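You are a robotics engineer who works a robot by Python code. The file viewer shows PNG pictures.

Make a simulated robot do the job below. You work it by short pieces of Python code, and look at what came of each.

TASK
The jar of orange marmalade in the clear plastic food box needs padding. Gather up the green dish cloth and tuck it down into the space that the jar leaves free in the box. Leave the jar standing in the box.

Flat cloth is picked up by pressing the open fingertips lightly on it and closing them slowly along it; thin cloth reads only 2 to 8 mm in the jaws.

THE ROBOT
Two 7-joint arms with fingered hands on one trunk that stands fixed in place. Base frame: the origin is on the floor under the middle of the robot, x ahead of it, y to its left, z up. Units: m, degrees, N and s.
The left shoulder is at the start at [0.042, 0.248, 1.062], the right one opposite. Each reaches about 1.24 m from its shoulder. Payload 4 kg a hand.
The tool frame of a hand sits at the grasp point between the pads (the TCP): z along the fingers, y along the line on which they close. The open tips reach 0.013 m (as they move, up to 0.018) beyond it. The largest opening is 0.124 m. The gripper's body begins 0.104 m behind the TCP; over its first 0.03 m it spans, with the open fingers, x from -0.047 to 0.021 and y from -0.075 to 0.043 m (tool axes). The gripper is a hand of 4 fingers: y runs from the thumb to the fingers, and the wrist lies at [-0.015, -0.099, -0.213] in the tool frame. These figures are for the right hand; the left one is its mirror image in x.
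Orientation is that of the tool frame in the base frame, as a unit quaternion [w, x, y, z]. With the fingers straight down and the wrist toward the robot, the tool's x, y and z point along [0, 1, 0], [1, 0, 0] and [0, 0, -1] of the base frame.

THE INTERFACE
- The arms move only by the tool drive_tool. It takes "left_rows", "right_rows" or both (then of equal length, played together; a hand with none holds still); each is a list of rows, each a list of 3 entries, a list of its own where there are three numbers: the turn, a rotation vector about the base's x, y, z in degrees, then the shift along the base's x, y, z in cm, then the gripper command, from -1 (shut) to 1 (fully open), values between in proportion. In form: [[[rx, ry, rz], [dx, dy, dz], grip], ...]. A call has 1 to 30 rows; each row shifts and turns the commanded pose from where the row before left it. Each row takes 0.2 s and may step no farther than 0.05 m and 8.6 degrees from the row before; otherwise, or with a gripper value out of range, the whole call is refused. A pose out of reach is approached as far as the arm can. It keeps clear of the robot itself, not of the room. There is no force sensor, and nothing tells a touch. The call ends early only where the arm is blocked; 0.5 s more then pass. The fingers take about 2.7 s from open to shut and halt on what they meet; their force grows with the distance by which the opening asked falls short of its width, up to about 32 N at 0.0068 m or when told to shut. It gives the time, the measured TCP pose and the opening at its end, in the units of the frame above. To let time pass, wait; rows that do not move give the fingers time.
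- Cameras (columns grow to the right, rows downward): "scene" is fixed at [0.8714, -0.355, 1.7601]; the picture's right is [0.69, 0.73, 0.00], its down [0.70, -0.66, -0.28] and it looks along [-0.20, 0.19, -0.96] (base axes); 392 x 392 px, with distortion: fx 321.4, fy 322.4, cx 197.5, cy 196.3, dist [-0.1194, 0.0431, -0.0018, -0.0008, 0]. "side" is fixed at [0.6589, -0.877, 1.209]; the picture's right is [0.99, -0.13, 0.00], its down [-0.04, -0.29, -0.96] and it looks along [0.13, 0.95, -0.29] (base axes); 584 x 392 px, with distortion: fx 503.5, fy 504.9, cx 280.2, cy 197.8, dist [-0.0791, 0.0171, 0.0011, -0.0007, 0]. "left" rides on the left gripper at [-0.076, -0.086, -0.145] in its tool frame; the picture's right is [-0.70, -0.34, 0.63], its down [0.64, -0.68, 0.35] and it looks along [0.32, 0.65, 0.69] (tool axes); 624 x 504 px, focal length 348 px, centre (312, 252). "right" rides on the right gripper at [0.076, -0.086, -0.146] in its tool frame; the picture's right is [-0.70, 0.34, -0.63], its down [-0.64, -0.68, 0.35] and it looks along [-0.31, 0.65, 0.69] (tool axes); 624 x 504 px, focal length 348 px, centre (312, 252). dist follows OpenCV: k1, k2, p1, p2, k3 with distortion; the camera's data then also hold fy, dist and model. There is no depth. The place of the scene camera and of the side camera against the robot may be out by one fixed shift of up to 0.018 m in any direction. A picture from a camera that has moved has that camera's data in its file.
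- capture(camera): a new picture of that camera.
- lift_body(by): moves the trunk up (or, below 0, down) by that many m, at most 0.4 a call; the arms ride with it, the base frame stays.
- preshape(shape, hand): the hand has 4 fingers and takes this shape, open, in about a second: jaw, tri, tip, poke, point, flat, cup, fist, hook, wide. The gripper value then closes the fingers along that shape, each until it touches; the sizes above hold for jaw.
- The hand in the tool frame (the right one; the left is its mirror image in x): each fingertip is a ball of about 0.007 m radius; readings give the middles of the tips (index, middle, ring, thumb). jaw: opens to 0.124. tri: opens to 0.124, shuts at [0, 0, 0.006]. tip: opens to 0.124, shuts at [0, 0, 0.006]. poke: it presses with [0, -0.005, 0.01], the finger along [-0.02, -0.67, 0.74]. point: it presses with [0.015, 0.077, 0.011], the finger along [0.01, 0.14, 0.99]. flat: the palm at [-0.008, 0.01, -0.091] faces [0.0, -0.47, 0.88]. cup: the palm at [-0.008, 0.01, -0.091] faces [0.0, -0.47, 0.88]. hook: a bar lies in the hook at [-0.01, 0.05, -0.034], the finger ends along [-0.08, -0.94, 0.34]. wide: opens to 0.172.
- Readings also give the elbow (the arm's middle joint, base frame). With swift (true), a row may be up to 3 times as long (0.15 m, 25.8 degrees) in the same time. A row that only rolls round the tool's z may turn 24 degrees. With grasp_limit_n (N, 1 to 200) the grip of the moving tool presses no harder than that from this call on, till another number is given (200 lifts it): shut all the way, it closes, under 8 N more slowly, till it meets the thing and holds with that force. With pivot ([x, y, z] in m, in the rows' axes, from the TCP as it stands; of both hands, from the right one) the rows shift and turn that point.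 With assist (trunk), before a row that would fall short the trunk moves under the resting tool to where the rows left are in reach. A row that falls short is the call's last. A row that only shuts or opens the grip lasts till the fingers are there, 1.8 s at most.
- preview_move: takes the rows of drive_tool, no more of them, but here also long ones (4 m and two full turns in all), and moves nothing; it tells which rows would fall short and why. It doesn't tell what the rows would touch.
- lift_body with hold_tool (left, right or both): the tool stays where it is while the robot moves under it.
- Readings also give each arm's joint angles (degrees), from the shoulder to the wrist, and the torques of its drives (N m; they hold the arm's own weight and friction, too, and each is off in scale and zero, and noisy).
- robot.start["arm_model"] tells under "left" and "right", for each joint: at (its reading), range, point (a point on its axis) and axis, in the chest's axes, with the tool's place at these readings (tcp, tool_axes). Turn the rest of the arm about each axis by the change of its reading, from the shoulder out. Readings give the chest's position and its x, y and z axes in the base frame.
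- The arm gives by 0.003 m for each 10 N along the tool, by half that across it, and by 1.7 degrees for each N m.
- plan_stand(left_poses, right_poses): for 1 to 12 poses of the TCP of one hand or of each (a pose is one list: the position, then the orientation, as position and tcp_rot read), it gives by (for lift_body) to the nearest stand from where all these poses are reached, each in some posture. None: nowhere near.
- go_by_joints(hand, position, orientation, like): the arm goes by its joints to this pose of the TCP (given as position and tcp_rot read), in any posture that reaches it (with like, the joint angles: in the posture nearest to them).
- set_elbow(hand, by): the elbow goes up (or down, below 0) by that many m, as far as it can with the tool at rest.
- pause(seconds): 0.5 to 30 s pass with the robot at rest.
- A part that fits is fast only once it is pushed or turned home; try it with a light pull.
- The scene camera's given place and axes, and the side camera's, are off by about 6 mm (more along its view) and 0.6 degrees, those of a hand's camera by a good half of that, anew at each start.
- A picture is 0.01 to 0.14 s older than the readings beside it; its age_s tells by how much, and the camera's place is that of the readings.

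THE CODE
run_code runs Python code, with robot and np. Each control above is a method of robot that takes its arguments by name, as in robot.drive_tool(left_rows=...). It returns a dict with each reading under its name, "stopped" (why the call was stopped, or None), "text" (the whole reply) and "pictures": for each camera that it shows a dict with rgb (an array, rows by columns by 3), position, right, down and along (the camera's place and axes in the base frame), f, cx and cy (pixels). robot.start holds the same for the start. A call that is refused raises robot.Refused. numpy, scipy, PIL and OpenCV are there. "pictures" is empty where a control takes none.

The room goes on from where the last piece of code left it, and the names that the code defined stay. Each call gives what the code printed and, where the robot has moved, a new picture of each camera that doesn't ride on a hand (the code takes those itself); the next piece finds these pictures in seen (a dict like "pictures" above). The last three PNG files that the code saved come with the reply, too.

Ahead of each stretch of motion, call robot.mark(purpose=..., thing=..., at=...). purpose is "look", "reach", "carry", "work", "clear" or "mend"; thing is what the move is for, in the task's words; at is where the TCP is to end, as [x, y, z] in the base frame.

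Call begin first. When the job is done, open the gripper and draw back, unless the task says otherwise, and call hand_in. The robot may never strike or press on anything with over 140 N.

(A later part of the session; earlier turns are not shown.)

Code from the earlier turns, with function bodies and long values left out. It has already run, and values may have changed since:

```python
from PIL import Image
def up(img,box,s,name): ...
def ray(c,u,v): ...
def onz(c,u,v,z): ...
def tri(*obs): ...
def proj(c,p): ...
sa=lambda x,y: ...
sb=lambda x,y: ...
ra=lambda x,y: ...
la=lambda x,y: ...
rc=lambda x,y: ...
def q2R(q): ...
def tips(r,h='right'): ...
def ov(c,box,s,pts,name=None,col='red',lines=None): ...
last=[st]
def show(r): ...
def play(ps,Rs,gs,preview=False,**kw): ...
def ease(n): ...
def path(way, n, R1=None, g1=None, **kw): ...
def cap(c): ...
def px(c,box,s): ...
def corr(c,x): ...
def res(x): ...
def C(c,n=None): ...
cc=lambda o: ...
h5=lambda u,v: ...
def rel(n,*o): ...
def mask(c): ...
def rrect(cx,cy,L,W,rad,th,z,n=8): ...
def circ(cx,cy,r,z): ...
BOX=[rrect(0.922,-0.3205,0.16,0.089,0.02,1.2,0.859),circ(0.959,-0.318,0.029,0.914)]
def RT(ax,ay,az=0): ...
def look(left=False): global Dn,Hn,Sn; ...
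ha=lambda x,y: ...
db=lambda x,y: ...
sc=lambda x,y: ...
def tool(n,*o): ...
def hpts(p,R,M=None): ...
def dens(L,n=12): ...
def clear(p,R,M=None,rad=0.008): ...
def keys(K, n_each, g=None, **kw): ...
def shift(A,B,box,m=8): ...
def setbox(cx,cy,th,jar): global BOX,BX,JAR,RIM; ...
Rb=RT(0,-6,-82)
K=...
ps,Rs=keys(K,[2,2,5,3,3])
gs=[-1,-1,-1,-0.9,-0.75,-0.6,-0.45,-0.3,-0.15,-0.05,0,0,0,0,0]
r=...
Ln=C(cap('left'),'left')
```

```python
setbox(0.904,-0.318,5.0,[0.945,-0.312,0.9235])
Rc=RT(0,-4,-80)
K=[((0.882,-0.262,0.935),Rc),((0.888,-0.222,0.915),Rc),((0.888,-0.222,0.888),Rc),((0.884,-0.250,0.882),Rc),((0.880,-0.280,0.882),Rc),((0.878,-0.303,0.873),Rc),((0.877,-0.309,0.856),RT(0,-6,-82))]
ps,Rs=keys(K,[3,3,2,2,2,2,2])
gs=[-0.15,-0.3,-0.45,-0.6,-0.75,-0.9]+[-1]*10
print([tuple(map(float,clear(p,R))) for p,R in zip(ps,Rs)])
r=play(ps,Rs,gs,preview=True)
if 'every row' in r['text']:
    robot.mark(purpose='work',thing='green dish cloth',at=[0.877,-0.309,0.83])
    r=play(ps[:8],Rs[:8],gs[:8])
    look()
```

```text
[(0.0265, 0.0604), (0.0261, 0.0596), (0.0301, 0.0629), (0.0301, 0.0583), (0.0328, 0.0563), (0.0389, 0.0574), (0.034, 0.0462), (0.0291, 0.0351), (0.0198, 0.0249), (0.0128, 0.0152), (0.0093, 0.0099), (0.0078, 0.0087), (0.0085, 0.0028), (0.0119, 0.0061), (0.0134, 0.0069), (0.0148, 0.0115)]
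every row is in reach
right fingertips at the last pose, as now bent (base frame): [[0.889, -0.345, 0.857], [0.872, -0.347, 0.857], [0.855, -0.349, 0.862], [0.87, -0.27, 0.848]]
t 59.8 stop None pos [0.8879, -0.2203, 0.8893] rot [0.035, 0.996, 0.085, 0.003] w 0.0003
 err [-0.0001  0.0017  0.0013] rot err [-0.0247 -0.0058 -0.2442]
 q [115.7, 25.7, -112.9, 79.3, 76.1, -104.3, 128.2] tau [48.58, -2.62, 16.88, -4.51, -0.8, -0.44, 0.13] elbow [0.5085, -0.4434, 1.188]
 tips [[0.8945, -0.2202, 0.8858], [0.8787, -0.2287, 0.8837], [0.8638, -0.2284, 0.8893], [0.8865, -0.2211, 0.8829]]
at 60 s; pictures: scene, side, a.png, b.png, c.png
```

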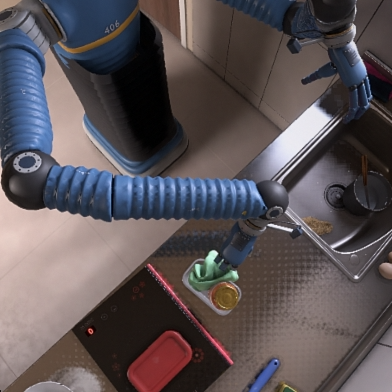

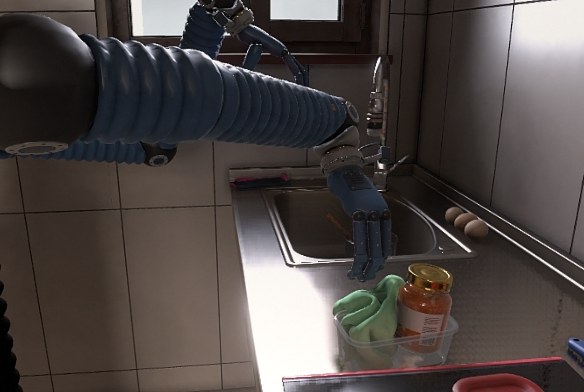

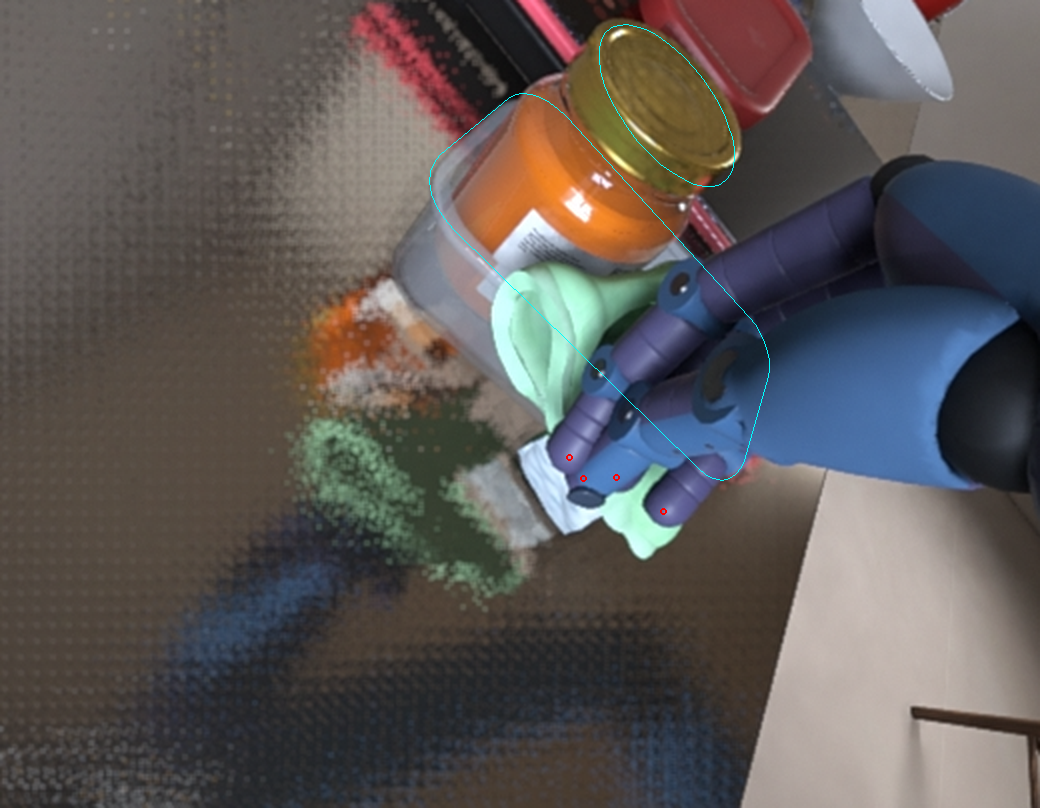

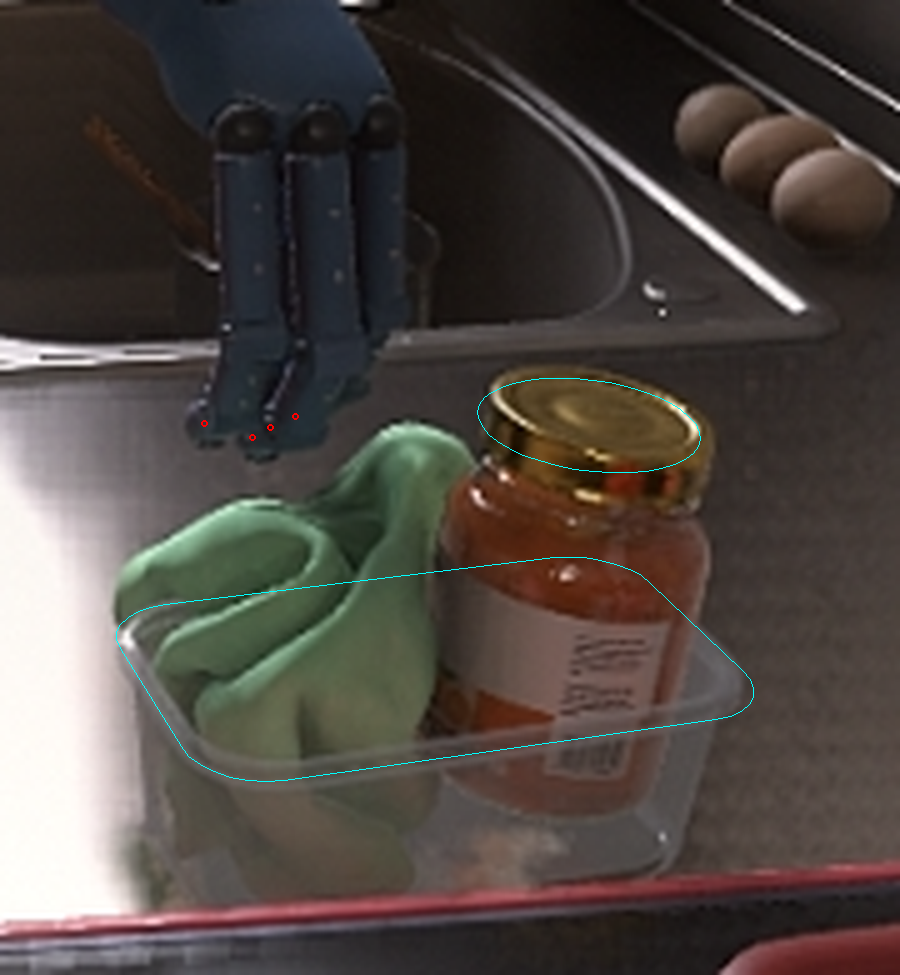

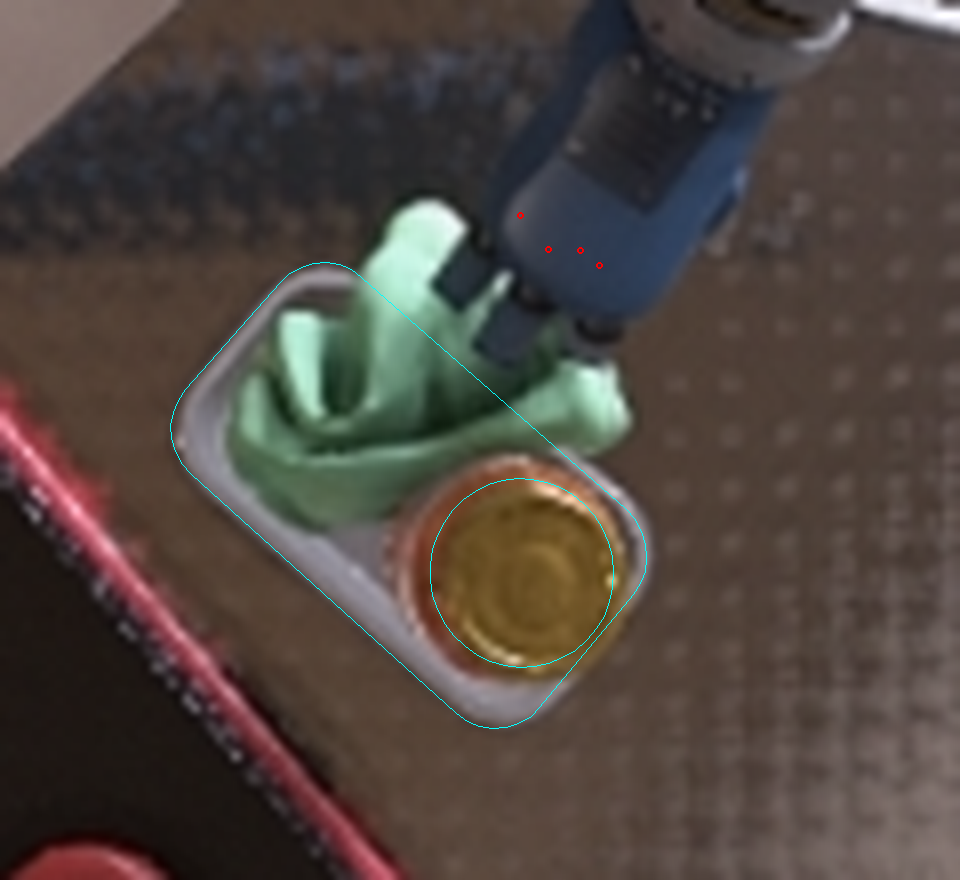

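```python
p5=np.array(last[0]['right_position'])
rel('near lobe end',sc(430,202),ha(645,555))
rel('far lobe end',sc(630,420),ha(515,275))
rel('far lobe low',sc(600,365),ha(555,425))
rel('near ridge',sc(385,340),db(255,500))
rel('spiral1',sc(290,315),db(175,635))
rel('spiral2',sc(245,385),db(205,690))
rel('spiral mid',sc(320,455),db(325,615))
rel('spiral centre',sc(350,425),db(315,535))
for z in (0.82,0.84,0.86): print(z,onz(*ha(520,452),z),onz(*ha(568,533),z))
ov(Hn,(220,220,400,400),6,tips(last[0]),'a.png')
```

```text
near lobe end [ 0.8381 -0.2427  0.8494] rel [-0.0498 -0.0224 -0.0399] [0.0006, 0.0006]
far lobe end [ 0.9379 -0.2494  0.8859] rel [ 0.05   -0.0291 -0.0034] [0.0002, 0.0002]
far lobe low [ 0.9085 -0.238   0.8729] rel [ 0.0206 -0.0177 -0.0164] [0.0107, 0.0107]
near ridge [ 0.8615 -0.2906  0.8959] rel [-0.0264 -0.0703  0.0066] [0.0008, 0.0008]
spiral1 [ 0.8342 -0.3067  0.8661] rel [-0.0537 -0.0864 -0.0232] [0.0013, 0.0013]
spiral2 [ 0.8382 -0.3333  0.8645] rel [-0.0497 -0.113  -0.0248] [0.0014, 0.0014]
spiral mid [ 0.8716 -0.3308  0.8823] rel [-0.0163 -0.1105 -0.007 ] [0.0029, 0.0029]
spiral centre [ 0.8718 -0.3176  0.8985] rel [-0.0161 -0.0973  0.0092] [0.0026, 0.0026]
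0.82 [ 0.8861 -0.2557  0.82  ] [ 0.8534 -0.2467  0.82  ]
0.84 [ 0.8922 -0.2419  0.84  ] [ 0.8626 -0.2338  0.84  ]
0.86 [ 0.8983 -0.2281  0.86  ] [ 0.8719 -0.2209  0.86  ]
at 60 s; pictures: a.png
```

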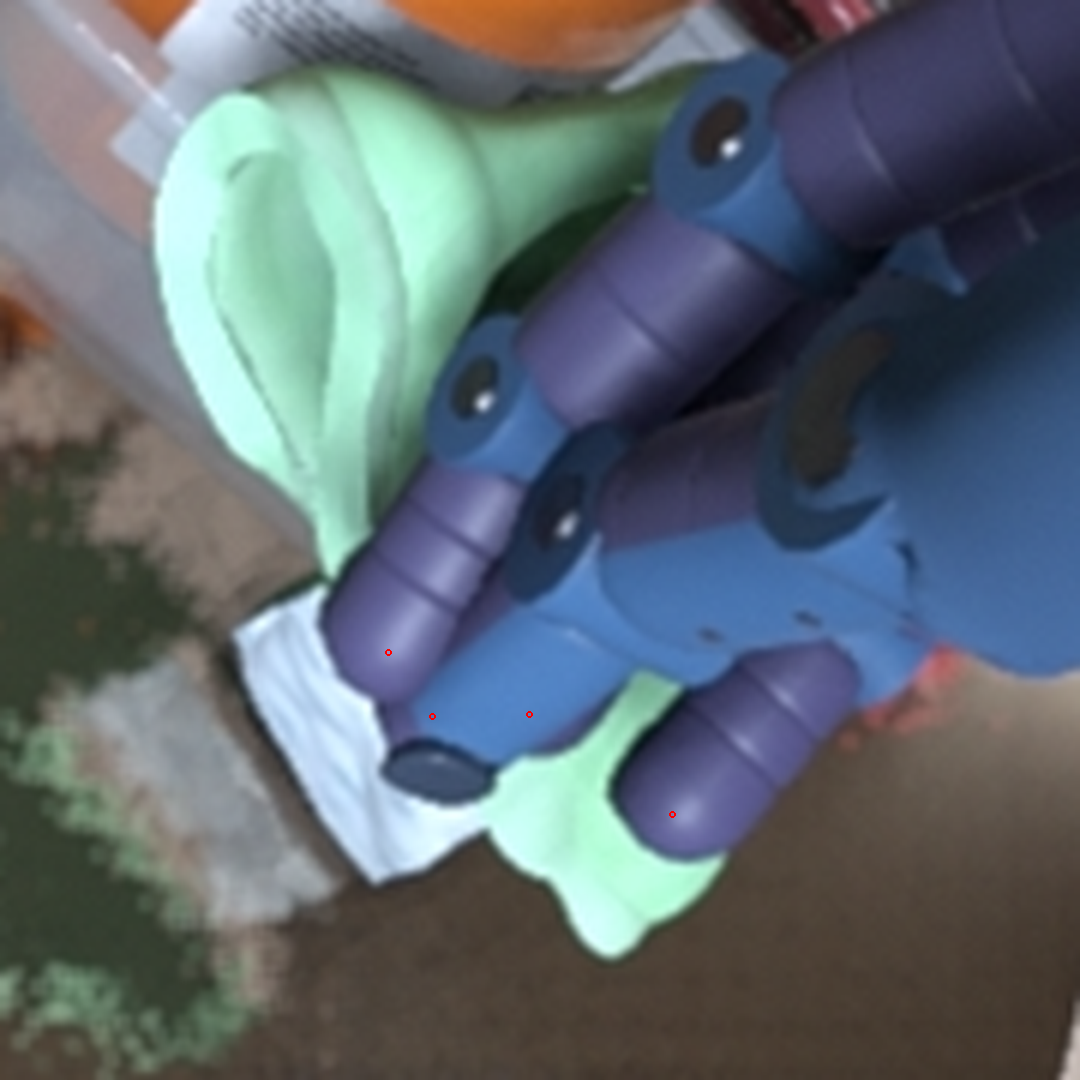

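```python
setbox(0.905,-0.318,5.0,[0.945,-0.312,0.9235])
HM={'idx':[(0.007,0.001,0.004),(0.012,0.019,-0.011),(0.014,0.033,-0.04),(0.008,0.037,-0.09)],
    'mid':[(-0.008,0.009,0.005),(-0.009,0.027,-0.007),(-0.01,0.046,-0.034),(-0.011,0.04,-0.09)],
    'ring':[(-0.024,0.004,0.0),(-0.026,0.022,-0.01),(-0.028,0.042,-0.036),(-0.032,0.035,-0.088)],
    'th':[(0,0.0,0.007),(0,-0.002,-0.018),(0,-0.006,-0.055),(0,-0.024,-0.11)]}
Rd=RT(0,-8,-82)
K=[((0.885,-0.226,0.874),Rc),((0.882,-0.248,0.876),Rc),((0.878,-0.278,0.878),Rc),((0.875,-0.303,0.873),Rd),((0.874,-0.308,0.850),Rd)]
ps,Rs=keys(K,[2,2,2,2,3])
print([tuple(map(float,clear(p,R))) for p,R in zip(ps,Rs)])
r=play(ps,Rs,[-1]*len(ps))
look()
```

```text
[(0.0354, 0.0313), (0.0337, 0.0249), (0.0261, 0.0192), (0.0196, 0.0132), (0.0135, 0.0056), (0.0112, 0.0035), (0.0102, 0.0059), (0.0121, 0.0156), (0.0122, 0.0152), (0.0126, 0.0133), (0.0133, 0.0121)]
t 64.9 stop None pos [0.8731, -0.3076, 0.8515] rot [0.068, 0.995, 0.07, 0.004] w 0.0003
 err [-0.0009  0.0004  0.0015] rot err [0.1728 0.1146 0.0422]
 q [116.6, 31.7, -117.6, 83.9, 72.4, -102.8, 129.1] tau [43.94, -3.19, 14.35, -4.81, -0.63, -0.48, -0.03] elbow [0.4865, -0.4932, 1.1774]
 tips [[0.8809, -0.3029, 0.8479], [0.8652, -0.3171, 0.8445], [0.8481, -0.3113, 0.8523], [0.871, -0.3111, 0.8474]]
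at 65 s; pictures: scene, side, a.png, b.png, c.png
```

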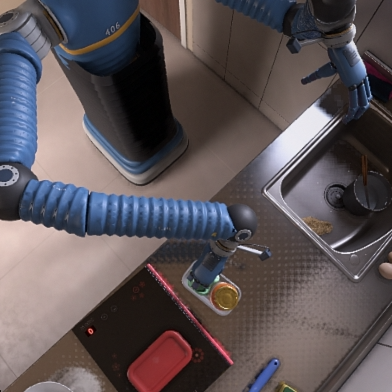

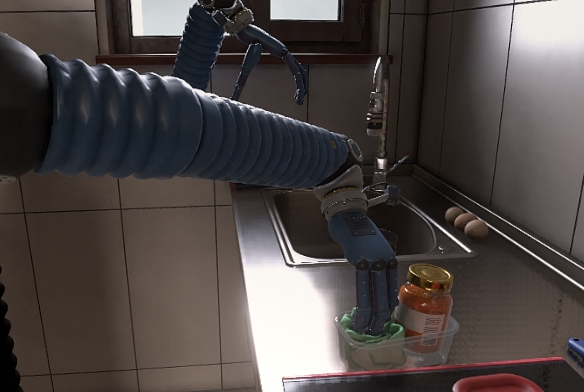

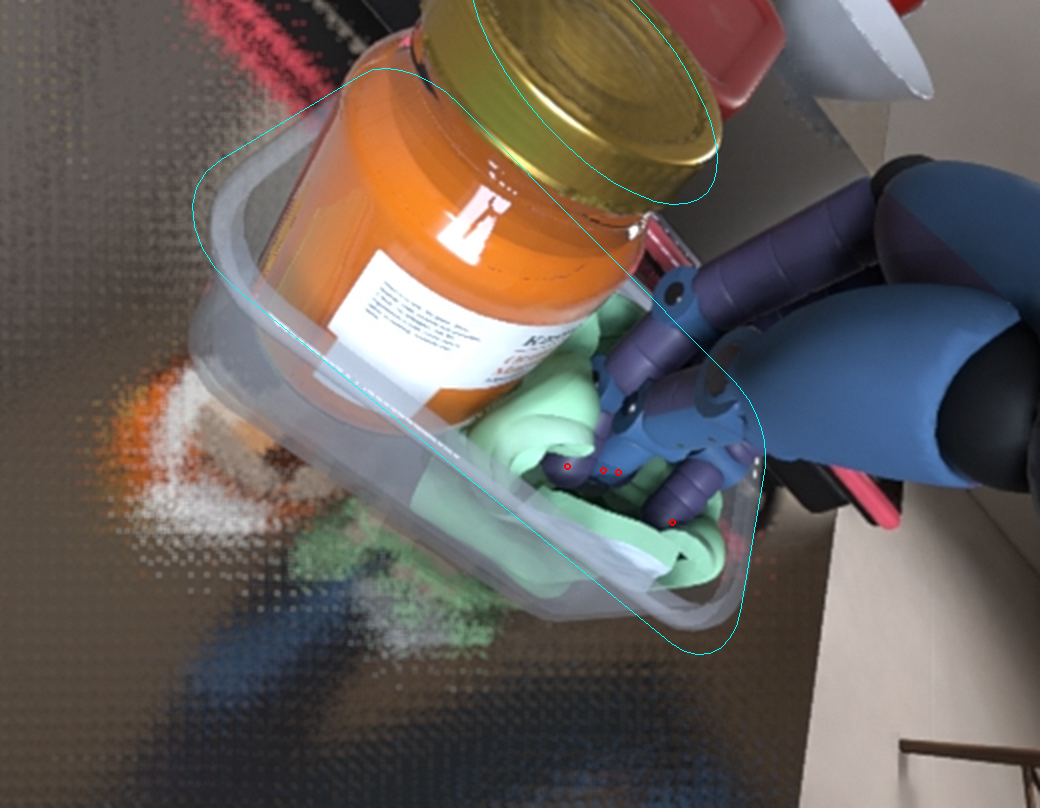

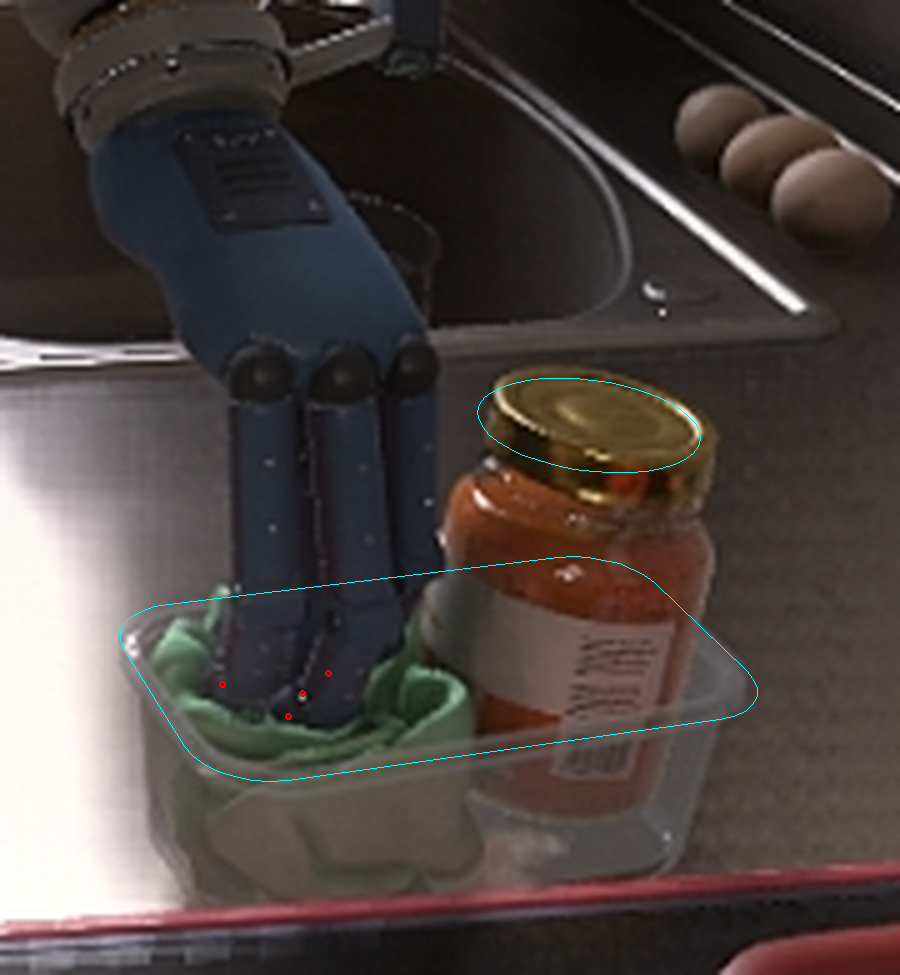

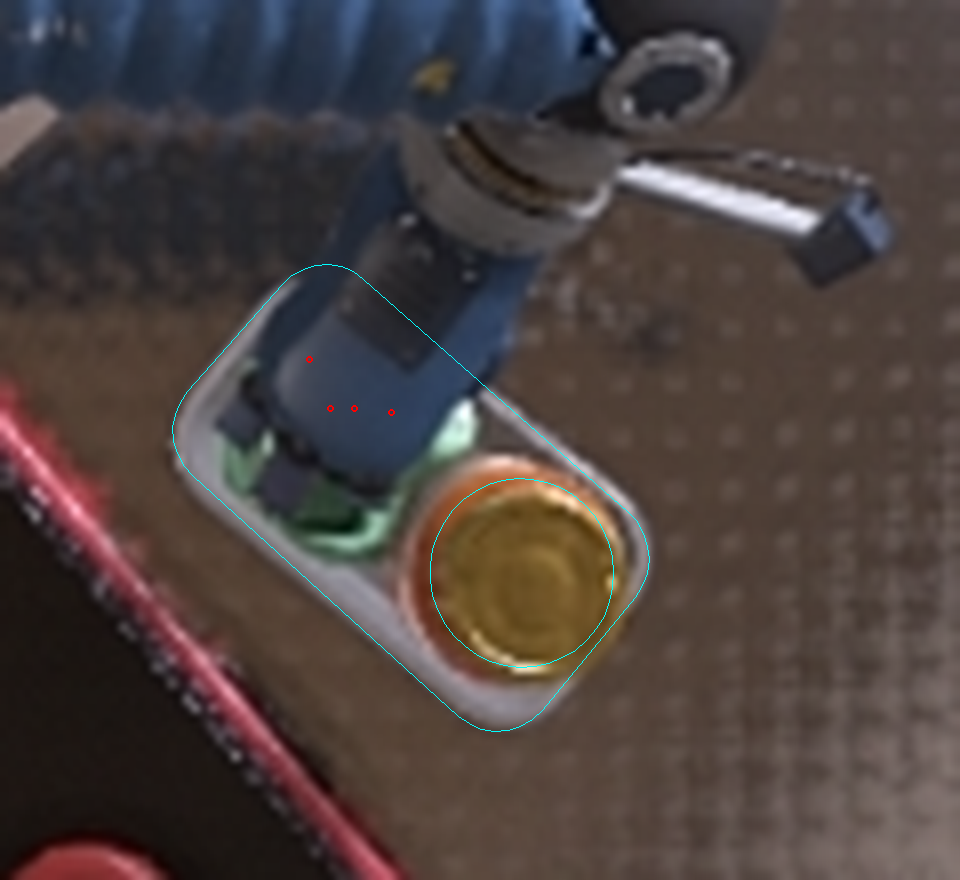

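```python
robot.mark(purpose='work',thing='green dish cloth',at=[0.874,-0.307,0.837])
ps=[[0.874,-0.3075,0.845],[0.874,-0.307,0.840],[0.874,-0.307,0.837]]
print(clear(ps[-1],Rd))
r=play(ps,[Rd]*3,[-1]*3)
Hp=C(cap('right'),'right');Dp=C(cap('side'),'side')
robot.mark(purpose='clear',thing='green dish cloth',at=[0.872,-0.305,0.905])
ps=[[0.874,-0.307,z] for z in (0.840,0.845,0.851,0.858,0.866,0.875)]+[[0.873,-0.306,0.885],[0.872,-0.305,0.896],[0.872,-0.305,0.905]]
r=play(ps,[Rd]*9,[-1]*9)
look()
```

```text
(np.float64(0.013), np.float64(0.0106))
t 65.8 stop None pos [0.8737, -0.3071, 0.8422] rot [0.069, 0.995, 0.07, 0.005] w 0.0003
 err [-0.0003 -0.0001  0.0052] rot err [ 0.0667 -0.0074  0.0496]
 q [115.7, 31.5, -117.7, 83.7, 71.9, -102.4, 129.6] tau [40.88, -3.32, 13.66, -4.51, -0.07, 0.01, -0.08] elbow [0.4857, -0.4924, 1.1704]
 tips [[0.8815, -0.3024, 0.8386], [0.8659, -0.3166, 0.8352], [0.8487, -0.3108, 0.8429], [0.8716, -0.3106, 0.8381]]
t 68.9 stop None pos [0.8718, -0.304, 0.9073] rot [0.068, 0.995, 0.07, 0.004] w 0.0003
 err [-0.0002  0.001   0.0023] rot err [0.1728 0.1146 0.0422]
 q [120.2, 31.9, -116.4, 84.1, 74.1, -105.5, 126.9] tau [45.03, -4.79, 16.14, -5.06, -0.81, -0.42, 0.1] elbow [0.4778, -0.4946, 1.2038]
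 tips [[0.8795, -0.3032, 0.9039], [0.8642, -0.3143, 0.9019], [0.8478, -0.3107, 0.908], [0.8687, -0.3055, 0.9029]]
at 69 s; pictures: scene, side, a.png, b.png, c.png
```

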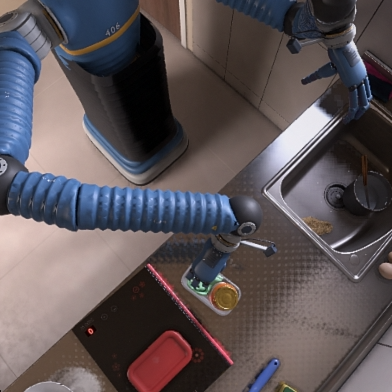

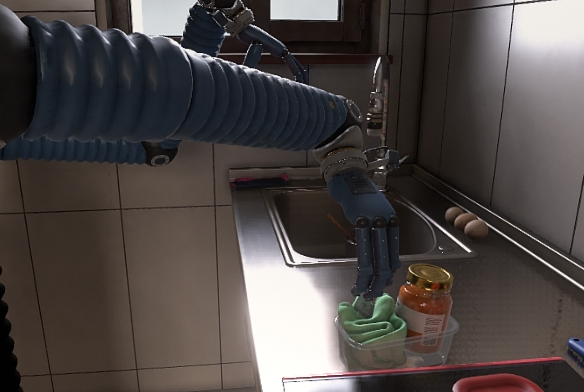

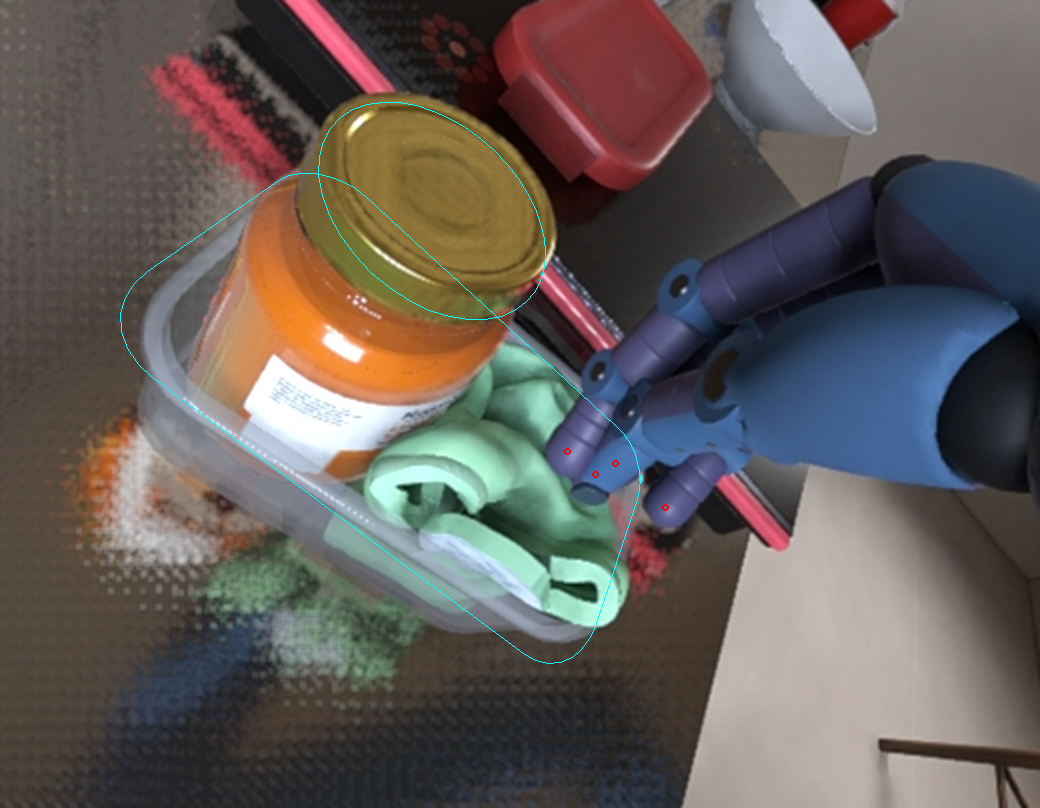

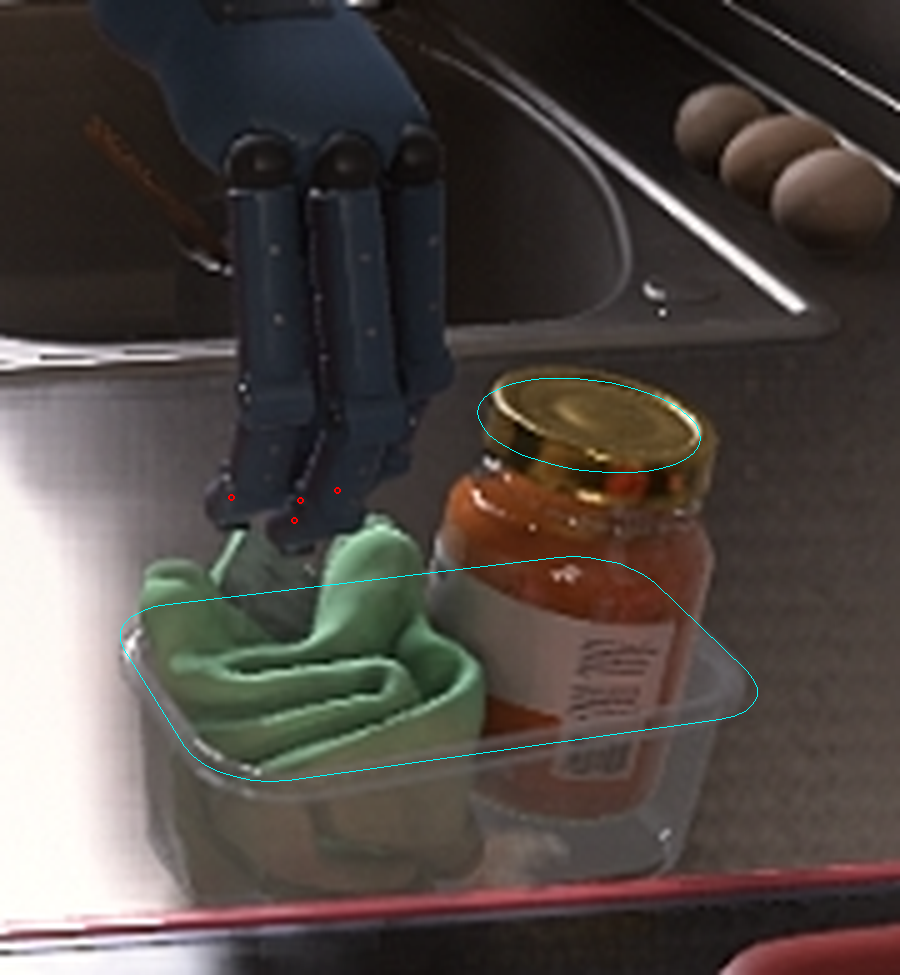

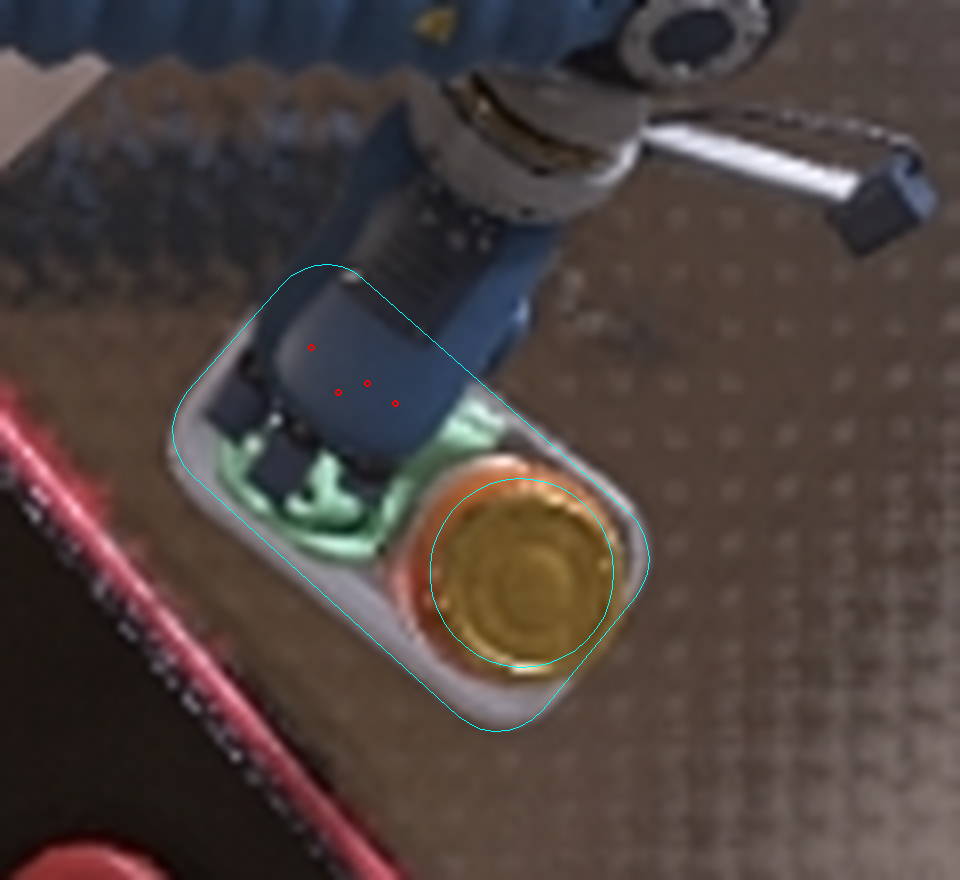

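```python
p5=np.array(last[0]['right_position'])
rel('far lobe top',ha(410,465),db(375,520))
rel('far lobe top2',ha(380,490),db(378,518),sc(490,420))
rel('tag corner',ha(545,585),db(240,533))
rel('near lobe top',ha(600,590),db(170,570))
rel('outer fold by jar',ha(510,350),db(470,665),sc(360,550))
rel('inner fold',ha(530,390),db(395,665),sc(345,505))
lid=tri(sc(535,583),db(598,422),ha(445,190));print('lid',lid)
ov(Hn,(150,240,340,440),5,None,'a.png')
ov(Dn,(325,250,470,380),7,None,'b.png')
```

```text
far lobe top [ 0.9021 -0.282   0.8823] rel [ 0.0303  0.022  -0.025 ] [0.0032, 0.0032]
far lobe top2 [ 0.9044 -0.2782  0.8784] rel [ 0.0326  0.0258 -0.0289] [0.0031, 0.0037, 0.0043]
tag corner [ 0.8582 -0.2843  0.8832] rel [-0.0136  0.0197 -0.0241] [0.0008, 0.0008]
near lobe top [ 0.8375 -0.2969  0.8792] rel [-0.0343  0.0071 -0.0281] [0.0015, 0.0015]
outer fold by jar [ 0.904  -0.3432  0.8727] rel [ 0.0322 -0.0392 -0.0346] [0.0023, 0.0004, 0.002]
inner fold [ 0.8889 -0.3371  0.871 ] rel [ 0.0171 -0.0331 -0.0363] [0.0013, 0.0026, 0.0031]
lid (array([ 0.9484, -0.3124,  0.9251]), [0.0018, 0.0014, 0.0014])
at 69 s; pictures: a.png, b.png
```

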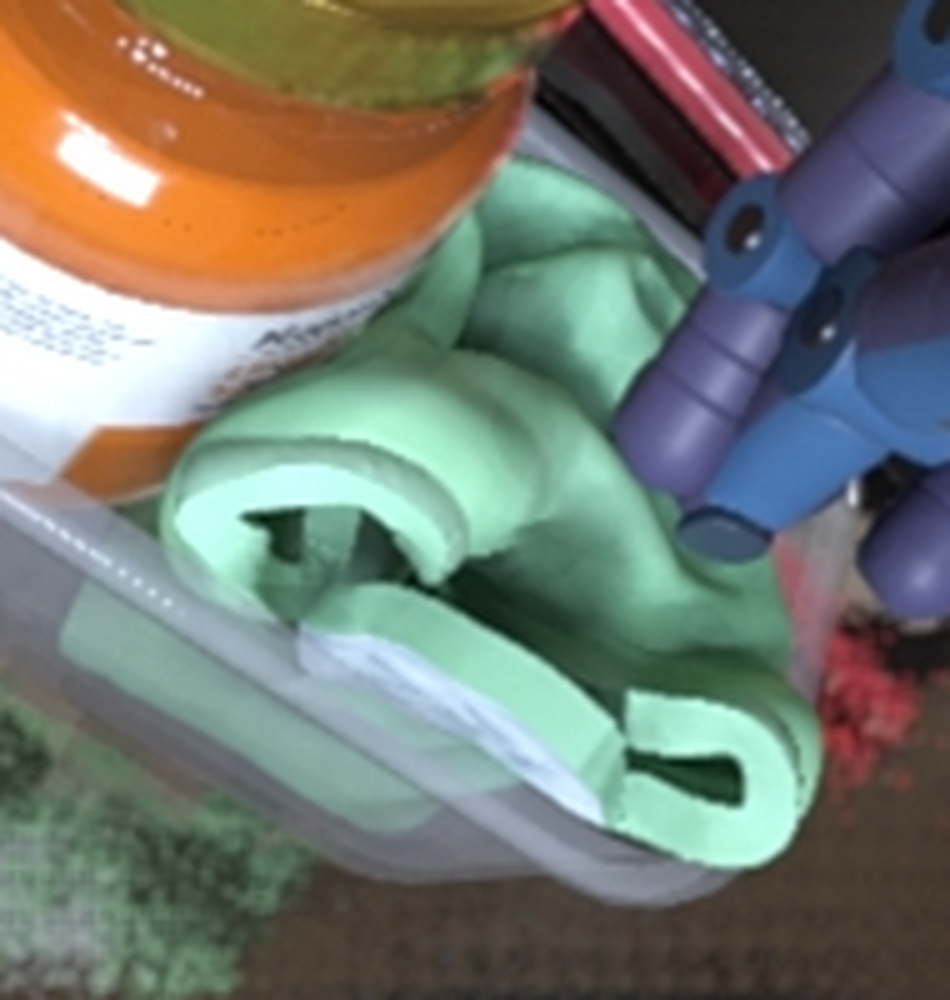

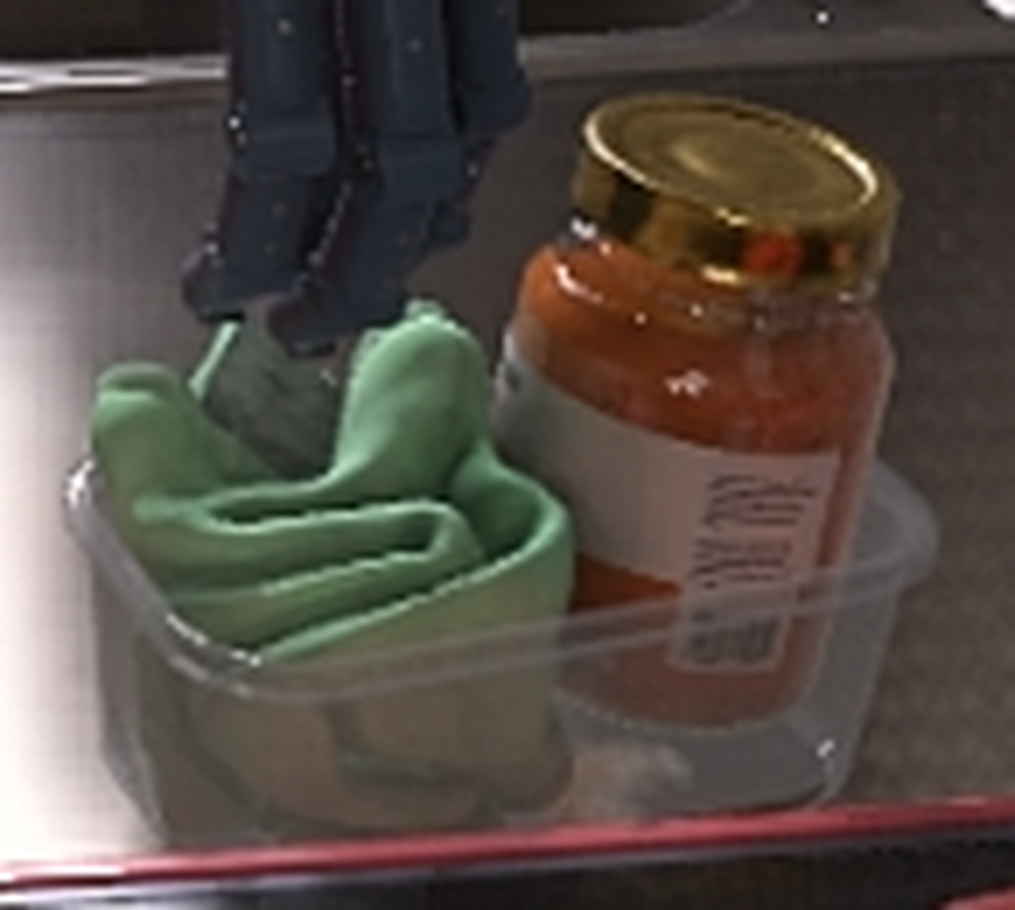

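```python
setbox(0.904,-0.320,5.0,[0.946,-0.313,0.9245])
Re=RT(0,-4,-85)
K=[((0.882,-0.283,0.910),Re),((0.886,-0.272,0.893),Re),((0.886,-0.291,0.878),Re),((0.885,-0.297,0.862),Re),((0.885,-0.299,0.846),Re)]
ps,Rs=keys(K,[2,2,2,2,3])
print([tuple(map(float,clear(p,R))) for p,R in zip(ps,Rs)])
r=play(ps,Rs,[-1]*len(ps),preview=True)
if 'every row' in r['text']:
    robot.mark(purpose='work',thing='green dish cloth',at=[0.885,-0.299,0.846])
    r=play(ps,Rs,[-1]*len(ps))
    look()
```

```text
[(0.018, 0.0348), (0.0156, 0.0352), (0.0133, 0.0266), (0.0114, 0.019), (0.0073, 0.0107), (0.003, 0.0072), (0.0024, 0.0047), (0.0026, 0.006), (0.0025, 0.0058), (0.0026, 0.0057), (0.0027, 0.0055)]
every row is in reach
right fingertips at the last pose, as now bent (base frame): [[0.892, -0.299, 0.844], [0.875, -0.307, 0.841], [0.859, -0.304, 0.848], [0.88, -0.298, 0.843]]
t 74.0 stop None pos [0.8837, -0.2966, 0.8576] rot [0.029, 0.999, 0.044, 0.003] w 0.0003
 err [-0.0013  0.0024  0.0116] rot err [ 0.6805 -0.138   0.0507]
 q [115.5, 30.7, -116.4, 79.8, 76.3, -101.5, 129.5] tau [30.09, -5.41, 8.52, -1.66, 1.04, 1.13, -0.04] elbow [0.49, -0.4827, 1.1798]
 tips [[0.8888, -0.2884, 0.8569], [0.8725, -0.2808, 0.8654], [0.8589, -0.2974, 0.8572], [0.8838, -0.3229, 0.8599]]
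at 74 s; pictures: scene, side, a.png, b.png, c.png
```

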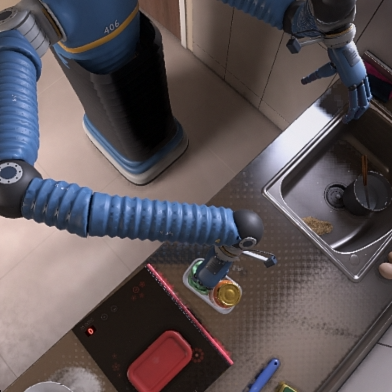

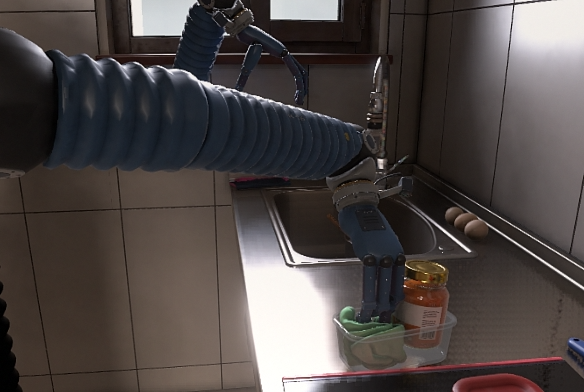

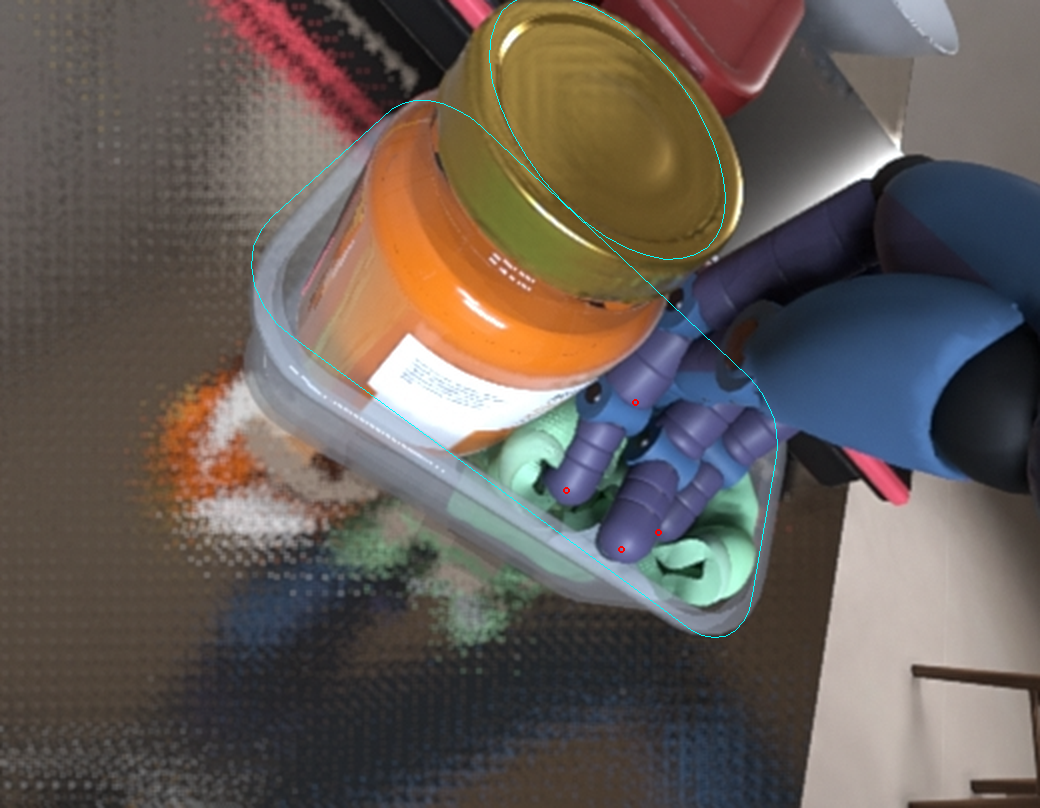

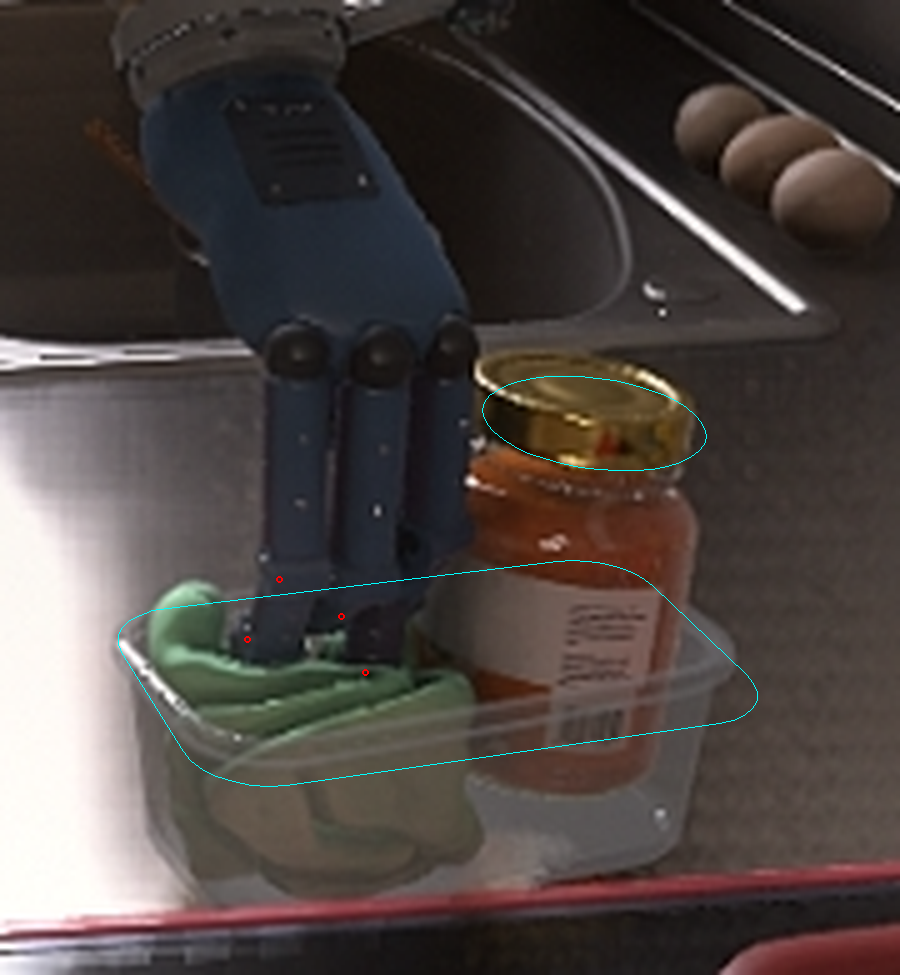

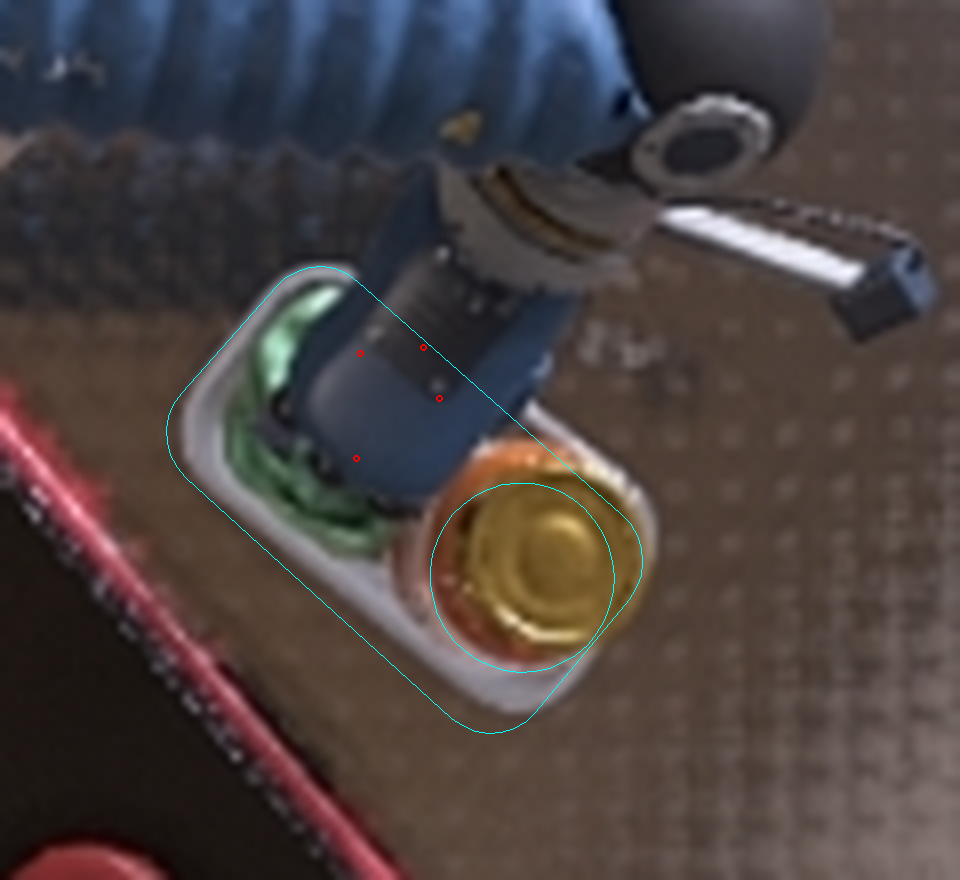

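```python
robot.mark(purpose='mend',thing='clear plastic food box',at=[0.878,-0.303,0.905])
ps=[[0.885,-0.2995,0.851],[0.8845,-0.300,0.856],[0.884,-0.301,0.861],[0.883,-0.302,0.866],[0.882,-0.303,0.872],[0.881,-0.304,0.880],[0.880,-0.304,0.890],[0.878,-0.304,0.900],[0.876,-0.304,0.908]]
r=play(ps,[Re]*9,[-1]*9)
print(r['right_fingertips'])
look()
```

```text
t 76.4 stop None pos [0.8765, -0.3031, 0.9101] rot [0.035, 0.998, 0.043, 0.001] w 0.0003
 err [0.0005 0.0009 0.0021] rot err [-0.0196  0.0567 -0.0678]
 q [118.4, 32.1, -114.5, 81.4, 76.5, -105.2, 127.9] tau [45.59, -4.37, 16.46, -5.28, -0.73, -0.38, 0.08] elbow [0.4795, -0.4962, 1.2]
 tips [[0.8844, -0.3015, 0.9075], [0.8663, -0.2919, 0.9125], [0.8525, -0.3079, 0.91], [0.8776, -0.3252, 0.9124]]
[[0.008, -0.0011, 0.0025], [-0.0092, -0.0118, -0.0032], [-0.0243, 0.0027, 0.0003], [-0.0008, 0.0222, -0.0007]]
at 77 s; pictures: scene, side, a.png, b.png, c.png
```

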